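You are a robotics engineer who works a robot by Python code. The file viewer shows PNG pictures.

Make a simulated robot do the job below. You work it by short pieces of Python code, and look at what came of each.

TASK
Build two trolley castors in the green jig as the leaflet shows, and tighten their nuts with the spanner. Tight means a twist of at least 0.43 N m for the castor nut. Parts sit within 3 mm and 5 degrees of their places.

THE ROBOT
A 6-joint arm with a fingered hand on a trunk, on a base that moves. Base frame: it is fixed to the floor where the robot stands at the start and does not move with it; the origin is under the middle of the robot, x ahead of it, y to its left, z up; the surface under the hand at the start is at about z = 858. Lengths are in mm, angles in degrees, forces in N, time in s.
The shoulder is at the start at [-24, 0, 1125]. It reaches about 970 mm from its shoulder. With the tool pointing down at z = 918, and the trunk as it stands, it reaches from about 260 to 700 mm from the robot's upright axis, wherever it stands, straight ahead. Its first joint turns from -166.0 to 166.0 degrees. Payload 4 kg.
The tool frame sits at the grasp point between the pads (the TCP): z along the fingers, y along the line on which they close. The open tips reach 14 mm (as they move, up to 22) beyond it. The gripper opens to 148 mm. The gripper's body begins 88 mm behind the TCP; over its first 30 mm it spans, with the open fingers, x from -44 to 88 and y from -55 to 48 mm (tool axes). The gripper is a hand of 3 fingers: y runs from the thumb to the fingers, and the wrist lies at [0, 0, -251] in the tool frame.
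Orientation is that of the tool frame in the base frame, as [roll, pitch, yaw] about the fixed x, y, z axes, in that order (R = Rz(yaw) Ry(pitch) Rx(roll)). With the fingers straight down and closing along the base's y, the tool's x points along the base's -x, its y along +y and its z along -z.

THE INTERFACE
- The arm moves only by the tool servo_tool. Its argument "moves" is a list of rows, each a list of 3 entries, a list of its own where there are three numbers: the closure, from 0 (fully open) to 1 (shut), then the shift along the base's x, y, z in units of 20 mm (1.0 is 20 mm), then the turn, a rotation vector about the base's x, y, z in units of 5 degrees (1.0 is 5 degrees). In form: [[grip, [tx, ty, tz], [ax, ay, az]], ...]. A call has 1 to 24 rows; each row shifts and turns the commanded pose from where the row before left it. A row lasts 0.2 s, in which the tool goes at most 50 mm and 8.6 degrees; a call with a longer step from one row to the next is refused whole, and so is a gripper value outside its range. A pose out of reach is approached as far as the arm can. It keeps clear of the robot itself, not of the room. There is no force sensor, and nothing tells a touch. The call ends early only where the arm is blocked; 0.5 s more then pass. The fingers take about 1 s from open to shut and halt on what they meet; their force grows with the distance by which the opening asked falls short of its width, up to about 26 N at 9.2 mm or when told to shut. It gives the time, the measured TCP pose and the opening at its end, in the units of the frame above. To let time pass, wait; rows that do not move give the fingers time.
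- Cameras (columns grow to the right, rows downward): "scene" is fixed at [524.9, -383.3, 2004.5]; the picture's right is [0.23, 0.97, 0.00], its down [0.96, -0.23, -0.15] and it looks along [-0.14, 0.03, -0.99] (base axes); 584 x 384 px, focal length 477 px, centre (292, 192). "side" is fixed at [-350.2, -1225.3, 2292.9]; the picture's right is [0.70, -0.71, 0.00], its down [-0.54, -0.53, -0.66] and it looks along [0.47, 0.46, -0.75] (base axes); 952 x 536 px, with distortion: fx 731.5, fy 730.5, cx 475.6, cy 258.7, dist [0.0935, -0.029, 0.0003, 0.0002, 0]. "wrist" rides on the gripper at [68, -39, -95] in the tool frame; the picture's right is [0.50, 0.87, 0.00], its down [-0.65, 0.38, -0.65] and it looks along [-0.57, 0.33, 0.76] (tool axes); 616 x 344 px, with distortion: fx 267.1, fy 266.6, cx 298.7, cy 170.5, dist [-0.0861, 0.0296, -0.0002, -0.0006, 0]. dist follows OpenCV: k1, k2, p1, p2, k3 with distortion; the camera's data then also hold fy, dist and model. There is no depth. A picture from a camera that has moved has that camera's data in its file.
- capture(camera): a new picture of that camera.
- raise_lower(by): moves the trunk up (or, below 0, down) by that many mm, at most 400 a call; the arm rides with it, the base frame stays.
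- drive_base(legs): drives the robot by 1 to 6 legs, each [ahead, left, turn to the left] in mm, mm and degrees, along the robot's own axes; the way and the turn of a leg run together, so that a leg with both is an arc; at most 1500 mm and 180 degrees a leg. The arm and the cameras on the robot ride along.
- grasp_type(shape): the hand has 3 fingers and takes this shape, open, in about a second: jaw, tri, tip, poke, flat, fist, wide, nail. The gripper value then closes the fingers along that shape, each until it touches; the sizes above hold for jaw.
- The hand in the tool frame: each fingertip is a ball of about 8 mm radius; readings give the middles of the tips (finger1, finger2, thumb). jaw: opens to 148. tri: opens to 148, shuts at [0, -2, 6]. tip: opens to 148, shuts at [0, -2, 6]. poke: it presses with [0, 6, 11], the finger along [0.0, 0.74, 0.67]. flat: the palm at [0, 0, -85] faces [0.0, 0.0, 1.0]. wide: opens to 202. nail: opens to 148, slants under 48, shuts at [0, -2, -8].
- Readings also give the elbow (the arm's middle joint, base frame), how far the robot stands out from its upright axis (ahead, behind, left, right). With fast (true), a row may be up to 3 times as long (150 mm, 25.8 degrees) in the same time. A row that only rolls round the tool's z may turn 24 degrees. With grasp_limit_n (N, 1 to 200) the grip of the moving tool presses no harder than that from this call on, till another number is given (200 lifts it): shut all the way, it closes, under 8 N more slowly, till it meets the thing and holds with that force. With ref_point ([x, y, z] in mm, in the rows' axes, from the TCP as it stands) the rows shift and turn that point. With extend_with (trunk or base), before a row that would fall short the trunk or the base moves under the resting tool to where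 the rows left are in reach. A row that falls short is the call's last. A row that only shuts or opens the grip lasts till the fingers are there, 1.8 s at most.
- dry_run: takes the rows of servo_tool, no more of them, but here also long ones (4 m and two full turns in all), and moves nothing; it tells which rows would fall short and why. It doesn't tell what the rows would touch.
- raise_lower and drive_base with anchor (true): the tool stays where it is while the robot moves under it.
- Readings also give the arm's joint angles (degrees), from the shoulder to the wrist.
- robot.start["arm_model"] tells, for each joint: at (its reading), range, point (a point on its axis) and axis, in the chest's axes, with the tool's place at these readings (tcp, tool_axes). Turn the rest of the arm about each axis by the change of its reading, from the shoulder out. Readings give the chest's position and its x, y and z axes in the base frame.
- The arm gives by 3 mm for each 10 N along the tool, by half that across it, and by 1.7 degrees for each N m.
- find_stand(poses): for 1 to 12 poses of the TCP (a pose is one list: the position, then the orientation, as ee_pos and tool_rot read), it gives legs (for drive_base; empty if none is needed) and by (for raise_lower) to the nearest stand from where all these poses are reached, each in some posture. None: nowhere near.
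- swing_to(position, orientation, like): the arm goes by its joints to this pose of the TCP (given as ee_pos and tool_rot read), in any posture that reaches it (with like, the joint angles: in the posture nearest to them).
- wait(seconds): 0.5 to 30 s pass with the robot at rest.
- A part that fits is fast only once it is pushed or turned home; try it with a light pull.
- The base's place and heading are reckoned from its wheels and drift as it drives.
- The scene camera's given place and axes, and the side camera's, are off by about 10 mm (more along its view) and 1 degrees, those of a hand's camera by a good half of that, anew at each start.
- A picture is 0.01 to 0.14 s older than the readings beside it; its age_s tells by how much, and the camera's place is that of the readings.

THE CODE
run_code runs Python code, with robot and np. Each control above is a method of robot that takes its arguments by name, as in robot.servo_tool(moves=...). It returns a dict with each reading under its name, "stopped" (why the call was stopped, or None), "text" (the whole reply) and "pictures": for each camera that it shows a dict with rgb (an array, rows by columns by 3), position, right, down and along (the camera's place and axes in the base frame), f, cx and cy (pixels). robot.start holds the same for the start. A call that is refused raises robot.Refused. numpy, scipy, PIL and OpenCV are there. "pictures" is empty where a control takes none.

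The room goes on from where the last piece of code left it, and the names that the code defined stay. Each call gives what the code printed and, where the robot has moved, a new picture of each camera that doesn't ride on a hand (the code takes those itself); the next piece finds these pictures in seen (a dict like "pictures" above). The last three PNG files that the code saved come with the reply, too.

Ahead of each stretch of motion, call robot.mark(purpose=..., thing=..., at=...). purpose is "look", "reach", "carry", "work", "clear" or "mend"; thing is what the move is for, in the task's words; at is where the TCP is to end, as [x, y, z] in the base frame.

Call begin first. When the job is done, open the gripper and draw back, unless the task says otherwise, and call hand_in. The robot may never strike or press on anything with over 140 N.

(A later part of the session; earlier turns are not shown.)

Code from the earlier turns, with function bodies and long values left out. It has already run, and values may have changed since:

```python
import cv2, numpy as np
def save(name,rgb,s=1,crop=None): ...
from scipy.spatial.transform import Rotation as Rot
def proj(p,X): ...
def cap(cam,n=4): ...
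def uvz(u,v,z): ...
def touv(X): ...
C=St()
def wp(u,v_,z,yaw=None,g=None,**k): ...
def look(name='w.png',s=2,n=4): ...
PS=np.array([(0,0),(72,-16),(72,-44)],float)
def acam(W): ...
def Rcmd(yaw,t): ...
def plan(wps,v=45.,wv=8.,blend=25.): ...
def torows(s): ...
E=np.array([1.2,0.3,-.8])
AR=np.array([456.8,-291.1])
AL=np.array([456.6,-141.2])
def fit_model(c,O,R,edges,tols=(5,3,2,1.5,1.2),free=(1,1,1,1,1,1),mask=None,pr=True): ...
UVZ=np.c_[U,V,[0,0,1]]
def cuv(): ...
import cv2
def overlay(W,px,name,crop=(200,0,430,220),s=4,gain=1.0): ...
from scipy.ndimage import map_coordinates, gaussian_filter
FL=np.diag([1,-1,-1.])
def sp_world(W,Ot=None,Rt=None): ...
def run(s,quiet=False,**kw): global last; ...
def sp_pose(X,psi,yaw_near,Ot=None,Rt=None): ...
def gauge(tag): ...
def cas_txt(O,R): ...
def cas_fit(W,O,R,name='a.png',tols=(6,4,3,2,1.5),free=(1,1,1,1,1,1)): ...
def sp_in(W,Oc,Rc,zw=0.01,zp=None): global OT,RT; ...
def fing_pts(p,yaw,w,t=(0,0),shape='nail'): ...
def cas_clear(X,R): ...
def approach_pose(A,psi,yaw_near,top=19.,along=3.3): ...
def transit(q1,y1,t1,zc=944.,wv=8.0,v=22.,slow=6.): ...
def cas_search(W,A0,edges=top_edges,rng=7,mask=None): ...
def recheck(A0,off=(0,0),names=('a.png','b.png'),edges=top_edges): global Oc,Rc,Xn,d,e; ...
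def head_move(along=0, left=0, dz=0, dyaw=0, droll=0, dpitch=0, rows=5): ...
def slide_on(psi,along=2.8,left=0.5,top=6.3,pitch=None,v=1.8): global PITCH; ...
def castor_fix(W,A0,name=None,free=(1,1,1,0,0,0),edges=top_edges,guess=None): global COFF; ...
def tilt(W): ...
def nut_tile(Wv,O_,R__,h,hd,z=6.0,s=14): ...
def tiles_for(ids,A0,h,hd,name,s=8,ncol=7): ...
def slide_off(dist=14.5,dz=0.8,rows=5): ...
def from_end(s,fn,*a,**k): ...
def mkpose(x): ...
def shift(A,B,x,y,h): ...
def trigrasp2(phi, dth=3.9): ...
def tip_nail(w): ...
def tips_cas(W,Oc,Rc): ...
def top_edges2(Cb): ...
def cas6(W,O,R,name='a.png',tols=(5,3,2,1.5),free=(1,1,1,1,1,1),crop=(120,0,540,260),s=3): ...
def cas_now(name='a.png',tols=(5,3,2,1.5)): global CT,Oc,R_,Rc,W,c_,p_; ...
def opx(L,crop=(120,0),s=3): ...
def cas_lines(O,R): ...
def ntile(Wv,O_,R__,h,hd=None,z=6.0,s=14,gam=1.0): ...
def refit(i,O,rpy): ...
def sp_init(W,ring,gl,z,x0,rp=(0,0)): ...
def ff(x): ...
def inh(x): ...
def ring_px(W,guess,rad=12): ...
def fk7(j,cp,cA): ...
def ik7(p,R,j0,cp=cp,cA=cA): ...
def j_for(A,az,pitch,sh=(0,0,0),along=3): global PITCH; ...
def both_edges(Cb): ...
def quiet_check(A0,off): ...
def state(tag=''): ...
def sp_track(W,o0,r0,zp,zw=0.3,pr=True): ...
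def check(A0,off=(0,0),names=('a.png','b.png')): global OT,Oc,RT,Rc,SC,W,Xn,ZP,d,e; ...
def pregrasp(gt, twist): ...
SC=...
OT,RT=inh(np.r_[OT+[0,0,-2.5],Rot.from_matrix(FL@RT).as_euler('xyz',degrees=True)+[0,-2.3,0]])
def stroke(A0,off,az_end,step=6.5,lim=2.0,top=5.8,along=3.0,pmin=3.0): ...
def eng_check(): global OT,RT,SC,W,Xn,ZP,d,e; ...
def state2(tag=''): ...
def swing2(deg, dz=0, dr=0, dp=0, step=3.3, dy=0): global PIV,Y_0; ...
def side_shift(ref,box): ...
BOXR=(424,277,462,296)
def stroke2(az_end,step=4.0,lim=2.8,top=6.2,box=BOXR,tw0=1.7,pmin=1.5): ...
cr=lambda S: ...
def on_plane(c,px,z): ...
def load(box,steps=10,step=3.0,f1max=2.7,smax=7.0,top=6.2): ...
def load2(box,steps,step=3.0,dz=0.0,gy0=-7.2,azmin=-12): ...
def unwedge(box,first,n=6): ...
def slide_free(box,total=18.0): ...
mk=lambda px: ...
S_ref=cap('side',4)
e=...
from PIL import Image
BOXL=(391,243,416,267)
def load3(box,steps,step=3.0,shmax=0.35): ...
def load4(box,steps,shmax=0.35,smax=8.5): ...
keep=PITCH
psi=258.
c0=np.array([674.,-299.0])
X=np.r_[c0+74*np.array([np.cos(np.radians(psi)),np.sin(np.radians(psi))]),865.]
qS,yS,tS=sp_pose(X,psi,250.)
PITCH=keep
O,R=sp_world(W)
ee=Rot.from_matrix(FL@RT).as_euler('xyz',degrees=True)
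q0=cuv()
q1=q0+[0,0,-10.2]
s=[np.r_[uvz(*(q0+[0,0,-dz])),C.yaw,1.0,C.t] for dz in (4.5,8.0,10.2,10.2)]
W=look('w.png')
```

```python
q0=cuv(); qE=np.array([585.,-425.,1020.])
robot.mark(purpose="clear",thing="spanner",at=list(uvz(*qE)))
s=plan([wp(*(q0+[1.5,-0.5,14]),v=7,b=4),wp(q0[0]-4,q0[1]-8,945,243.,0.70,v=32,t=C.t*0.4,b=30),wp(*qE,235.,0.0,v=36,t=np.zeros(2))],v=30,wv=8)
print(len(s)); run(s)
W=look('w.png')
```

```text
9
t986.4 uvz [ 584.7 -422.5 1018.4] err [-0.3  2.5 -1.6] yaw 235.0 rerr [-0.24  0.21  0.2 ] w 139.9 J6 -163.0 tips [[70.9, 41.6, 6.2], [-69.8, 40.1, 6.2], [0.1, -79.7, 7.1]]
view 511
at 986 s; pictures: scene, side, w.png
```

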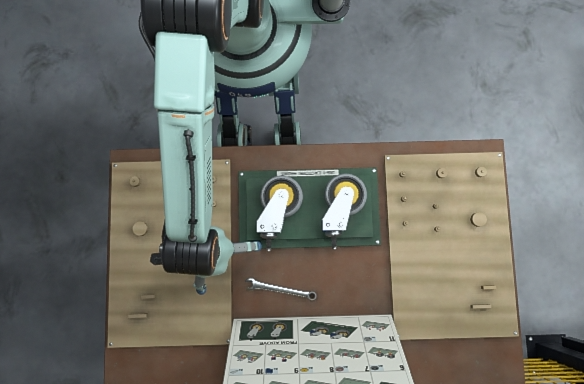

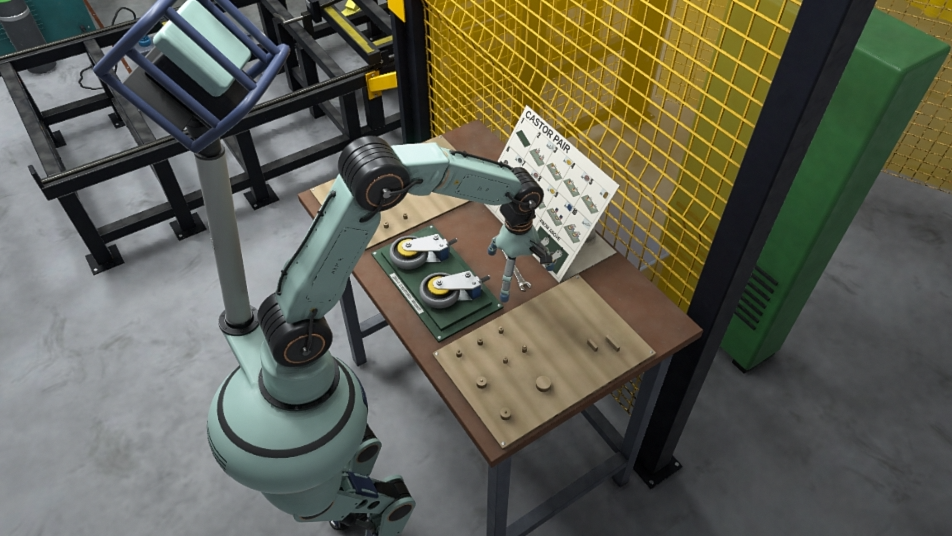

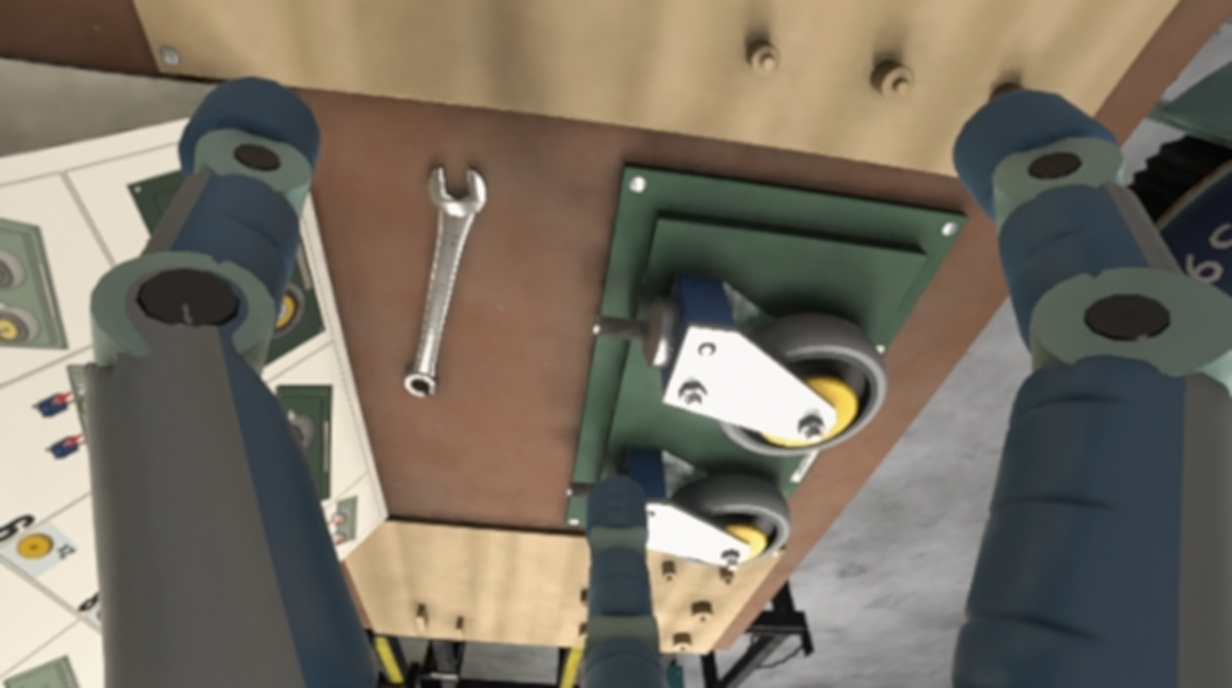

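```python
W=look(None,n=6); c_,p_,R_=acam(W)
def anymask(px): 
    px=np.asarray(px); return ~((px[:,0]<330)&(px[:,1]>232))
res={}
for nm,A in (('R',AR),('L',AL)):
    O0=uvz(A[0],A[1],920.2); R0=UVZ.copy()
    O,R,px=fit_model(c_,O0,R0,top_edges2,(3,2,1.5,1.2),(1,1,0,0,0,1),mask=anymask); cas_txt(O,R); res[nm]=(O,R,px)
    O2,R2,px2=fit_model(c_,O,R,top_edges2,(2,1.5,1.2),(1,1,1,1,1,1),mask=anymask); cas_txt(O2,R2)
overlay(W,[res['R'][2],res['L'][2]],'a.png',(285,125,455,295),6,gain=0.9)
Sc=cap('scene',8); Sd=cap('side',8)
S0=robot.start['pictures']['scene']
a=cv2.resize(np.ascontiguousarray(Sc['rgb'][160:320,230:390]),None,fx=5,fy=5,interpolation=cv2.INTER_CUBIC)
b=cv2.resize(np.ascontiguousarray(S0['rgb'][160:320,230:390]).astype(np.uint8),None,fx=5,fy=5,interpolation=cv2.INTER_CUBIC)
Image.fromarray(np.hstack([a,b])).save('s.png')
Image.fromarray(cv2.resize(np.ascontiguousarray(Sd['rgb'][215:345,365:545]),None,fx=7,fy=7,interpolation=cv2.INTER_CUBIC)).save('b.png')
print('side shift L',side_shift(S_ref,BOXL),'R',side_shift(S_ref,BOXR))
print('head',on_plane(c_,(457/2-.25,190/2-.25),855.).round(1),'ring',on_plane(c_,(421/2-.25,384/2-.25),857.).round(1))
```

```text
view 512
res 0.25 184 / 238
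top [ 458.   -289.54  920.2 ] rpy [ 0.    0.   -1.44] feet [[458.0, -289.5, 869.8], [529.6, -307.3, 869.8], [528.9, -335.3, 869.8]]
res 0.22 206 / 237
top [ 459.85 -292.4   923.06] rpy [-1.   -0.73 -1.96] feet [[460.5, -293.3, 872.7], [531.9, -311.8, 873.9], [530.9, -339.7, 874.4]]
res 0.32 116 / 233
top [ 456.06 -138.85  920.2 ] rpy [ 0.    0.   -2.69] feet [[456.1, -138.8, 869.8], [527.2, -158.2, 869.8], [525.9, -186.2, 869.8]]
res 0.23 119 / 224
top [ 454.58 -137.22  919.72] rpy [-1.51 -2.96 -6.39] feet [[457.0, -138.8, 869.4], [526.7, -162.7, 873.6], [523.5, -190.5, 874.3]]
side shift L [ 0.09593181 -0.13510832] R [ 0.06129128 -0.10991234]
head [ 660.  -369.4] ring [ 689.8 -223. ]
at 986 s; pictures: a.png, s.png, b.png
```

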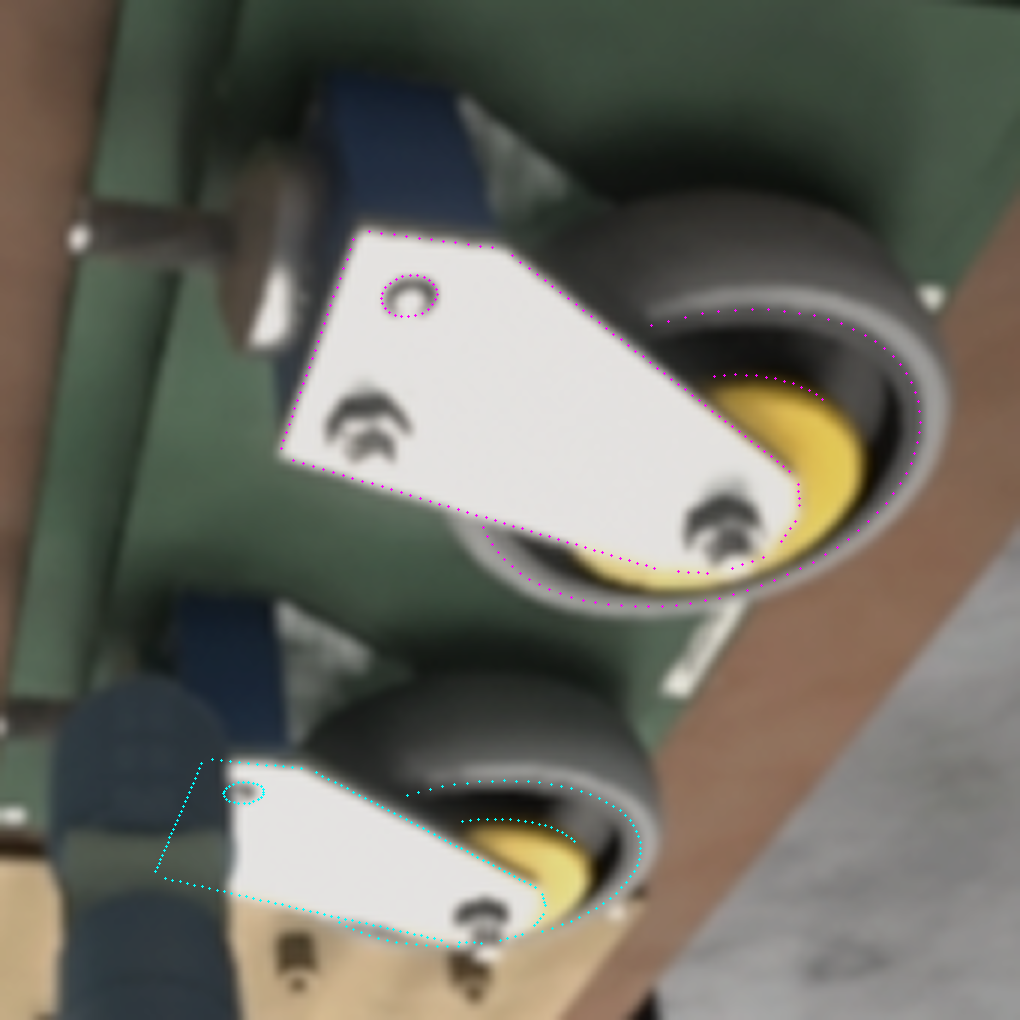

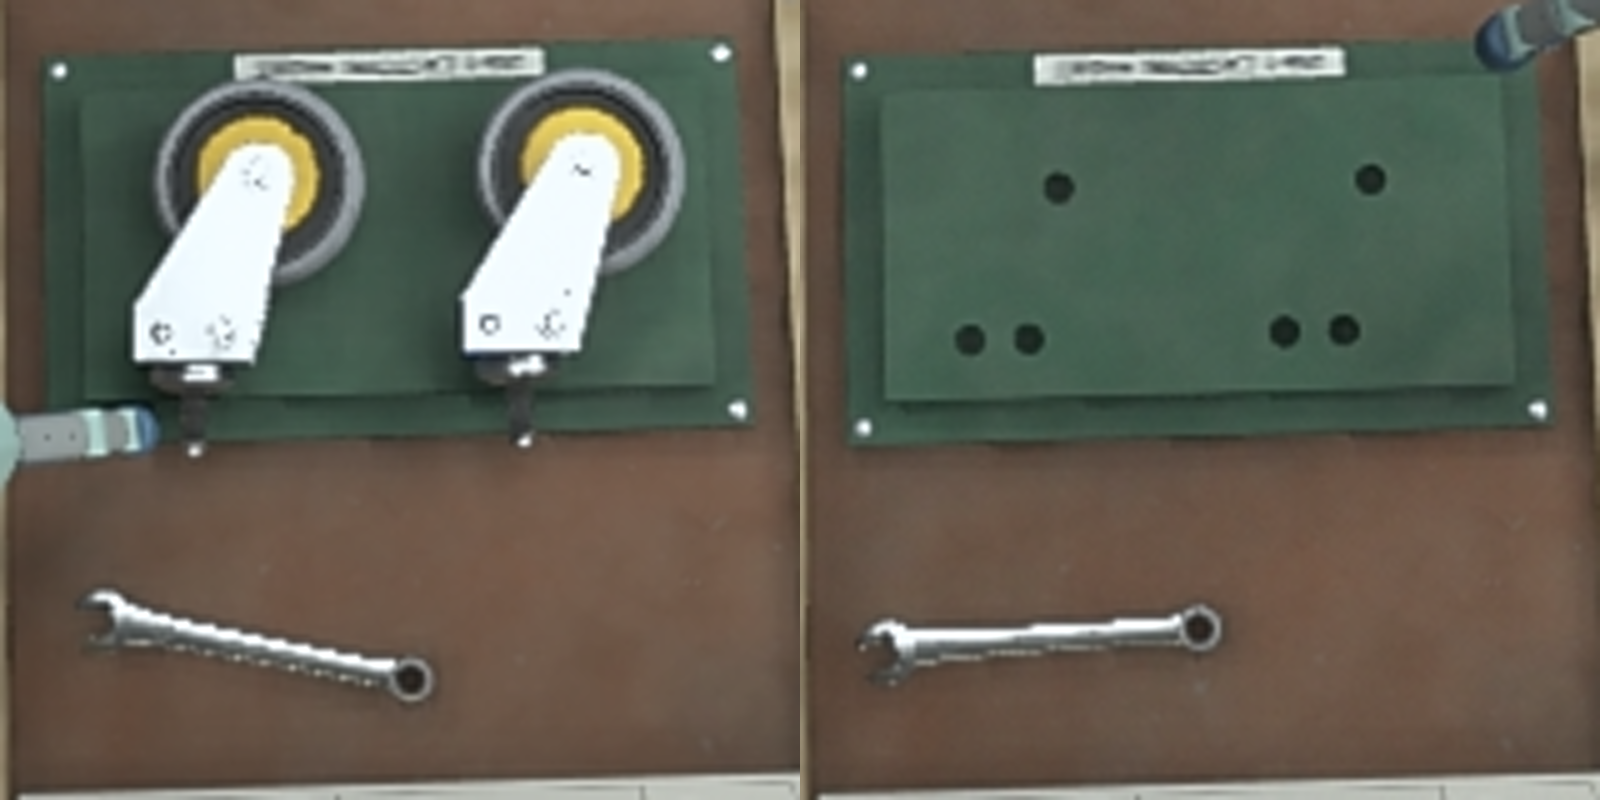

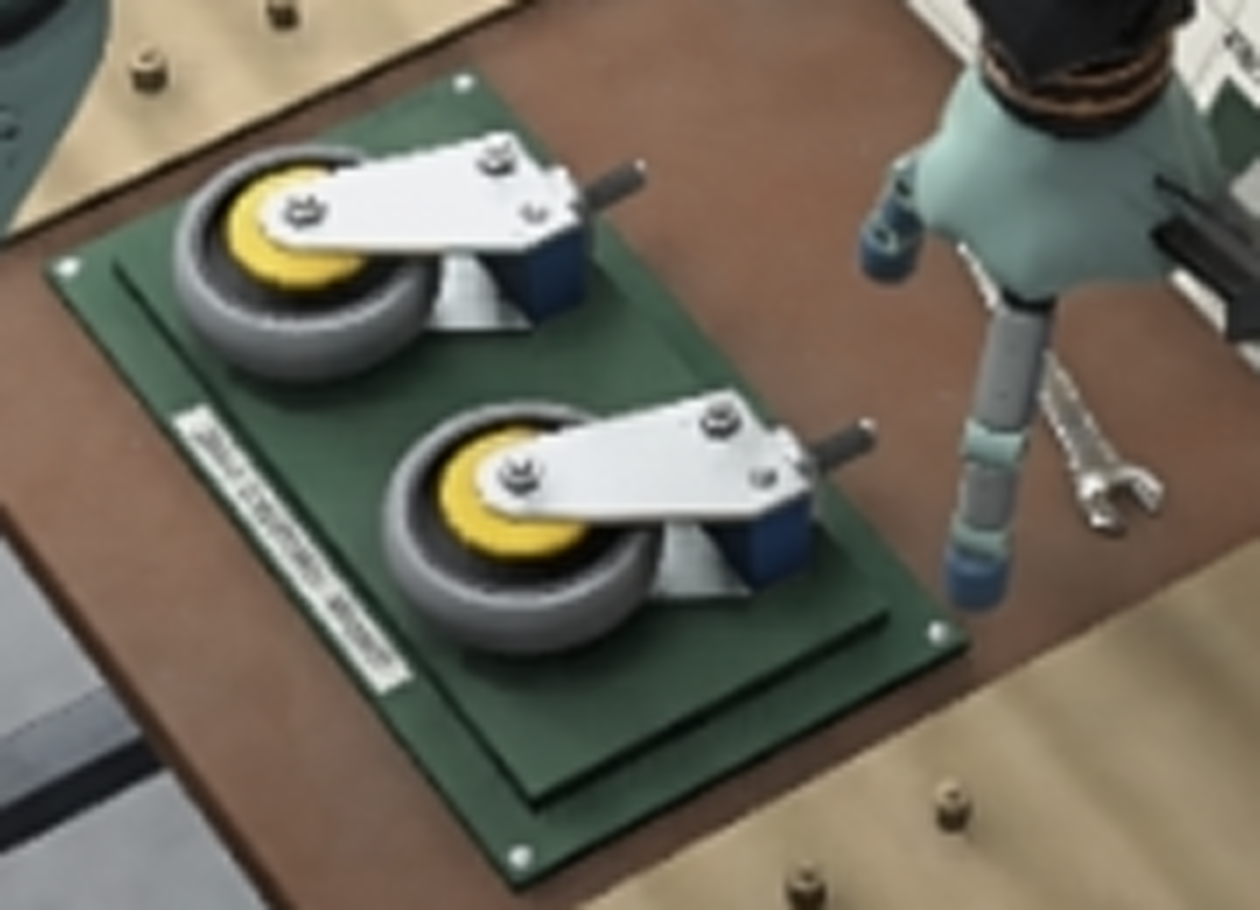

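```python
S0s=robot.start['pictures']['side']
def hole_fit(c,zt=869.8):
    # pocket centres in the start picture, by their dark blobs
    img=c['rgb'].astype(np.float32).mean(2); out=[]
    for A in (AR,AL):
        for h in PS:
            q=proj(c,uvz(A[0]+h[0],A[1]+h[1],zt)); out.append(q)
    return np.array(out)
for nm,c0,c1 in (('scene',S0,Sc),('side',S0s,Sd)):
    q=hole_fit(c0); img=cv2.GaussianBlur(c0['rgb'].astype(np.float32).mean(2),(0,0),1.3)
    best=min(((sum(map_coordinates(img,[q[:,1]+dy,q[:,0]+dx],order=1)),dx,dy) for dx in np.arange(-16,16,.25) for dy in np.arange(-16,16,.25)))
    cen=[]
    for p in q+best[1:]:
        yy,xx=np.mgrid[int(p[1])-4:int(p[1])+6,int(p[0])-4:int(p[0])+6]; g=c0['rgb'].astype(np.float32).mean(2)[yy,xx]; bg=np.percentile(g,80); w=np.clip(bg-g-6,0,None)*(np.hypot(xx-p[0],yy-p[1])<4.6)
        cen.append([(w*xx).sum()/w.sum(),(w*yy).sum()/w.sum()])
    Hs=np.array([on_plane(c0,p,869.8) for p in cen]); nom=np.array([[A[0]+h[0],A[1]+h[1]] for A in (AR,AL) for h in PS]); off=(Hs-nom)
    print(nm,'pocket offsets',off.round(1).tolist())
    for k,(n2,A) in enumerate((('R',AR),('L',AL))):
        o=off[3*k:3*k+3].mean(0); O0=uvz(A[0]+o[0],A[1]+o[1],920.2)
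        O,R,px=fit_model(c1,O0,UVZ.copy(),top_edges2,(2,1.5,1.2),(1,1,0,0,0,1),pr=False)
        ft=np.array([touv(O+R@np.r_[h,-50.4])[:2] for h in PS])
        print('  ',n2,'feet minus pockets',(ft-Hs[3*k:3*k+3]).round(1).tolist(),'yaw %.1f'%Rot.from_matrix(UVZ.T@R).as_euler('xyz',degrees=True)[2])
```

```text
scene pocket offsets [[-20.2, 1.0], [-19.9, 1.4], [-20.2, 1.3], [-20.2, 0.9], [-20.3, 1.3], [-20.1, 1.2]]
   R feet minus pockets [[1.4, 0.1], [0.9, -1.3], [0.8, -1.1]] yaw -0.8
   L feet minus pockets [[1.0, 0.6], [0.8, -1.3], [-0.0, -1.2]] yaw -1.2
side pocket offsets [[1.6, 7.1], [1.2, 6.8], [1.1, 7.0], [2.3, 6.4], [2.0, 6.5], [1.8, 6.9]]
   R feet minus pockets [[0.9, 0.4], [0.7, -2.1], [-0.4, -2.3]] yaw -2.3
   L feet minus pockets [[0.5, 1.4], [-0.2, -2.5], [-1.4, -2.8]] yaw -3.1
at 986 s; pictures: none, as the robot has not moved
```

Request:
hand_in()

```text
Handed in.
```

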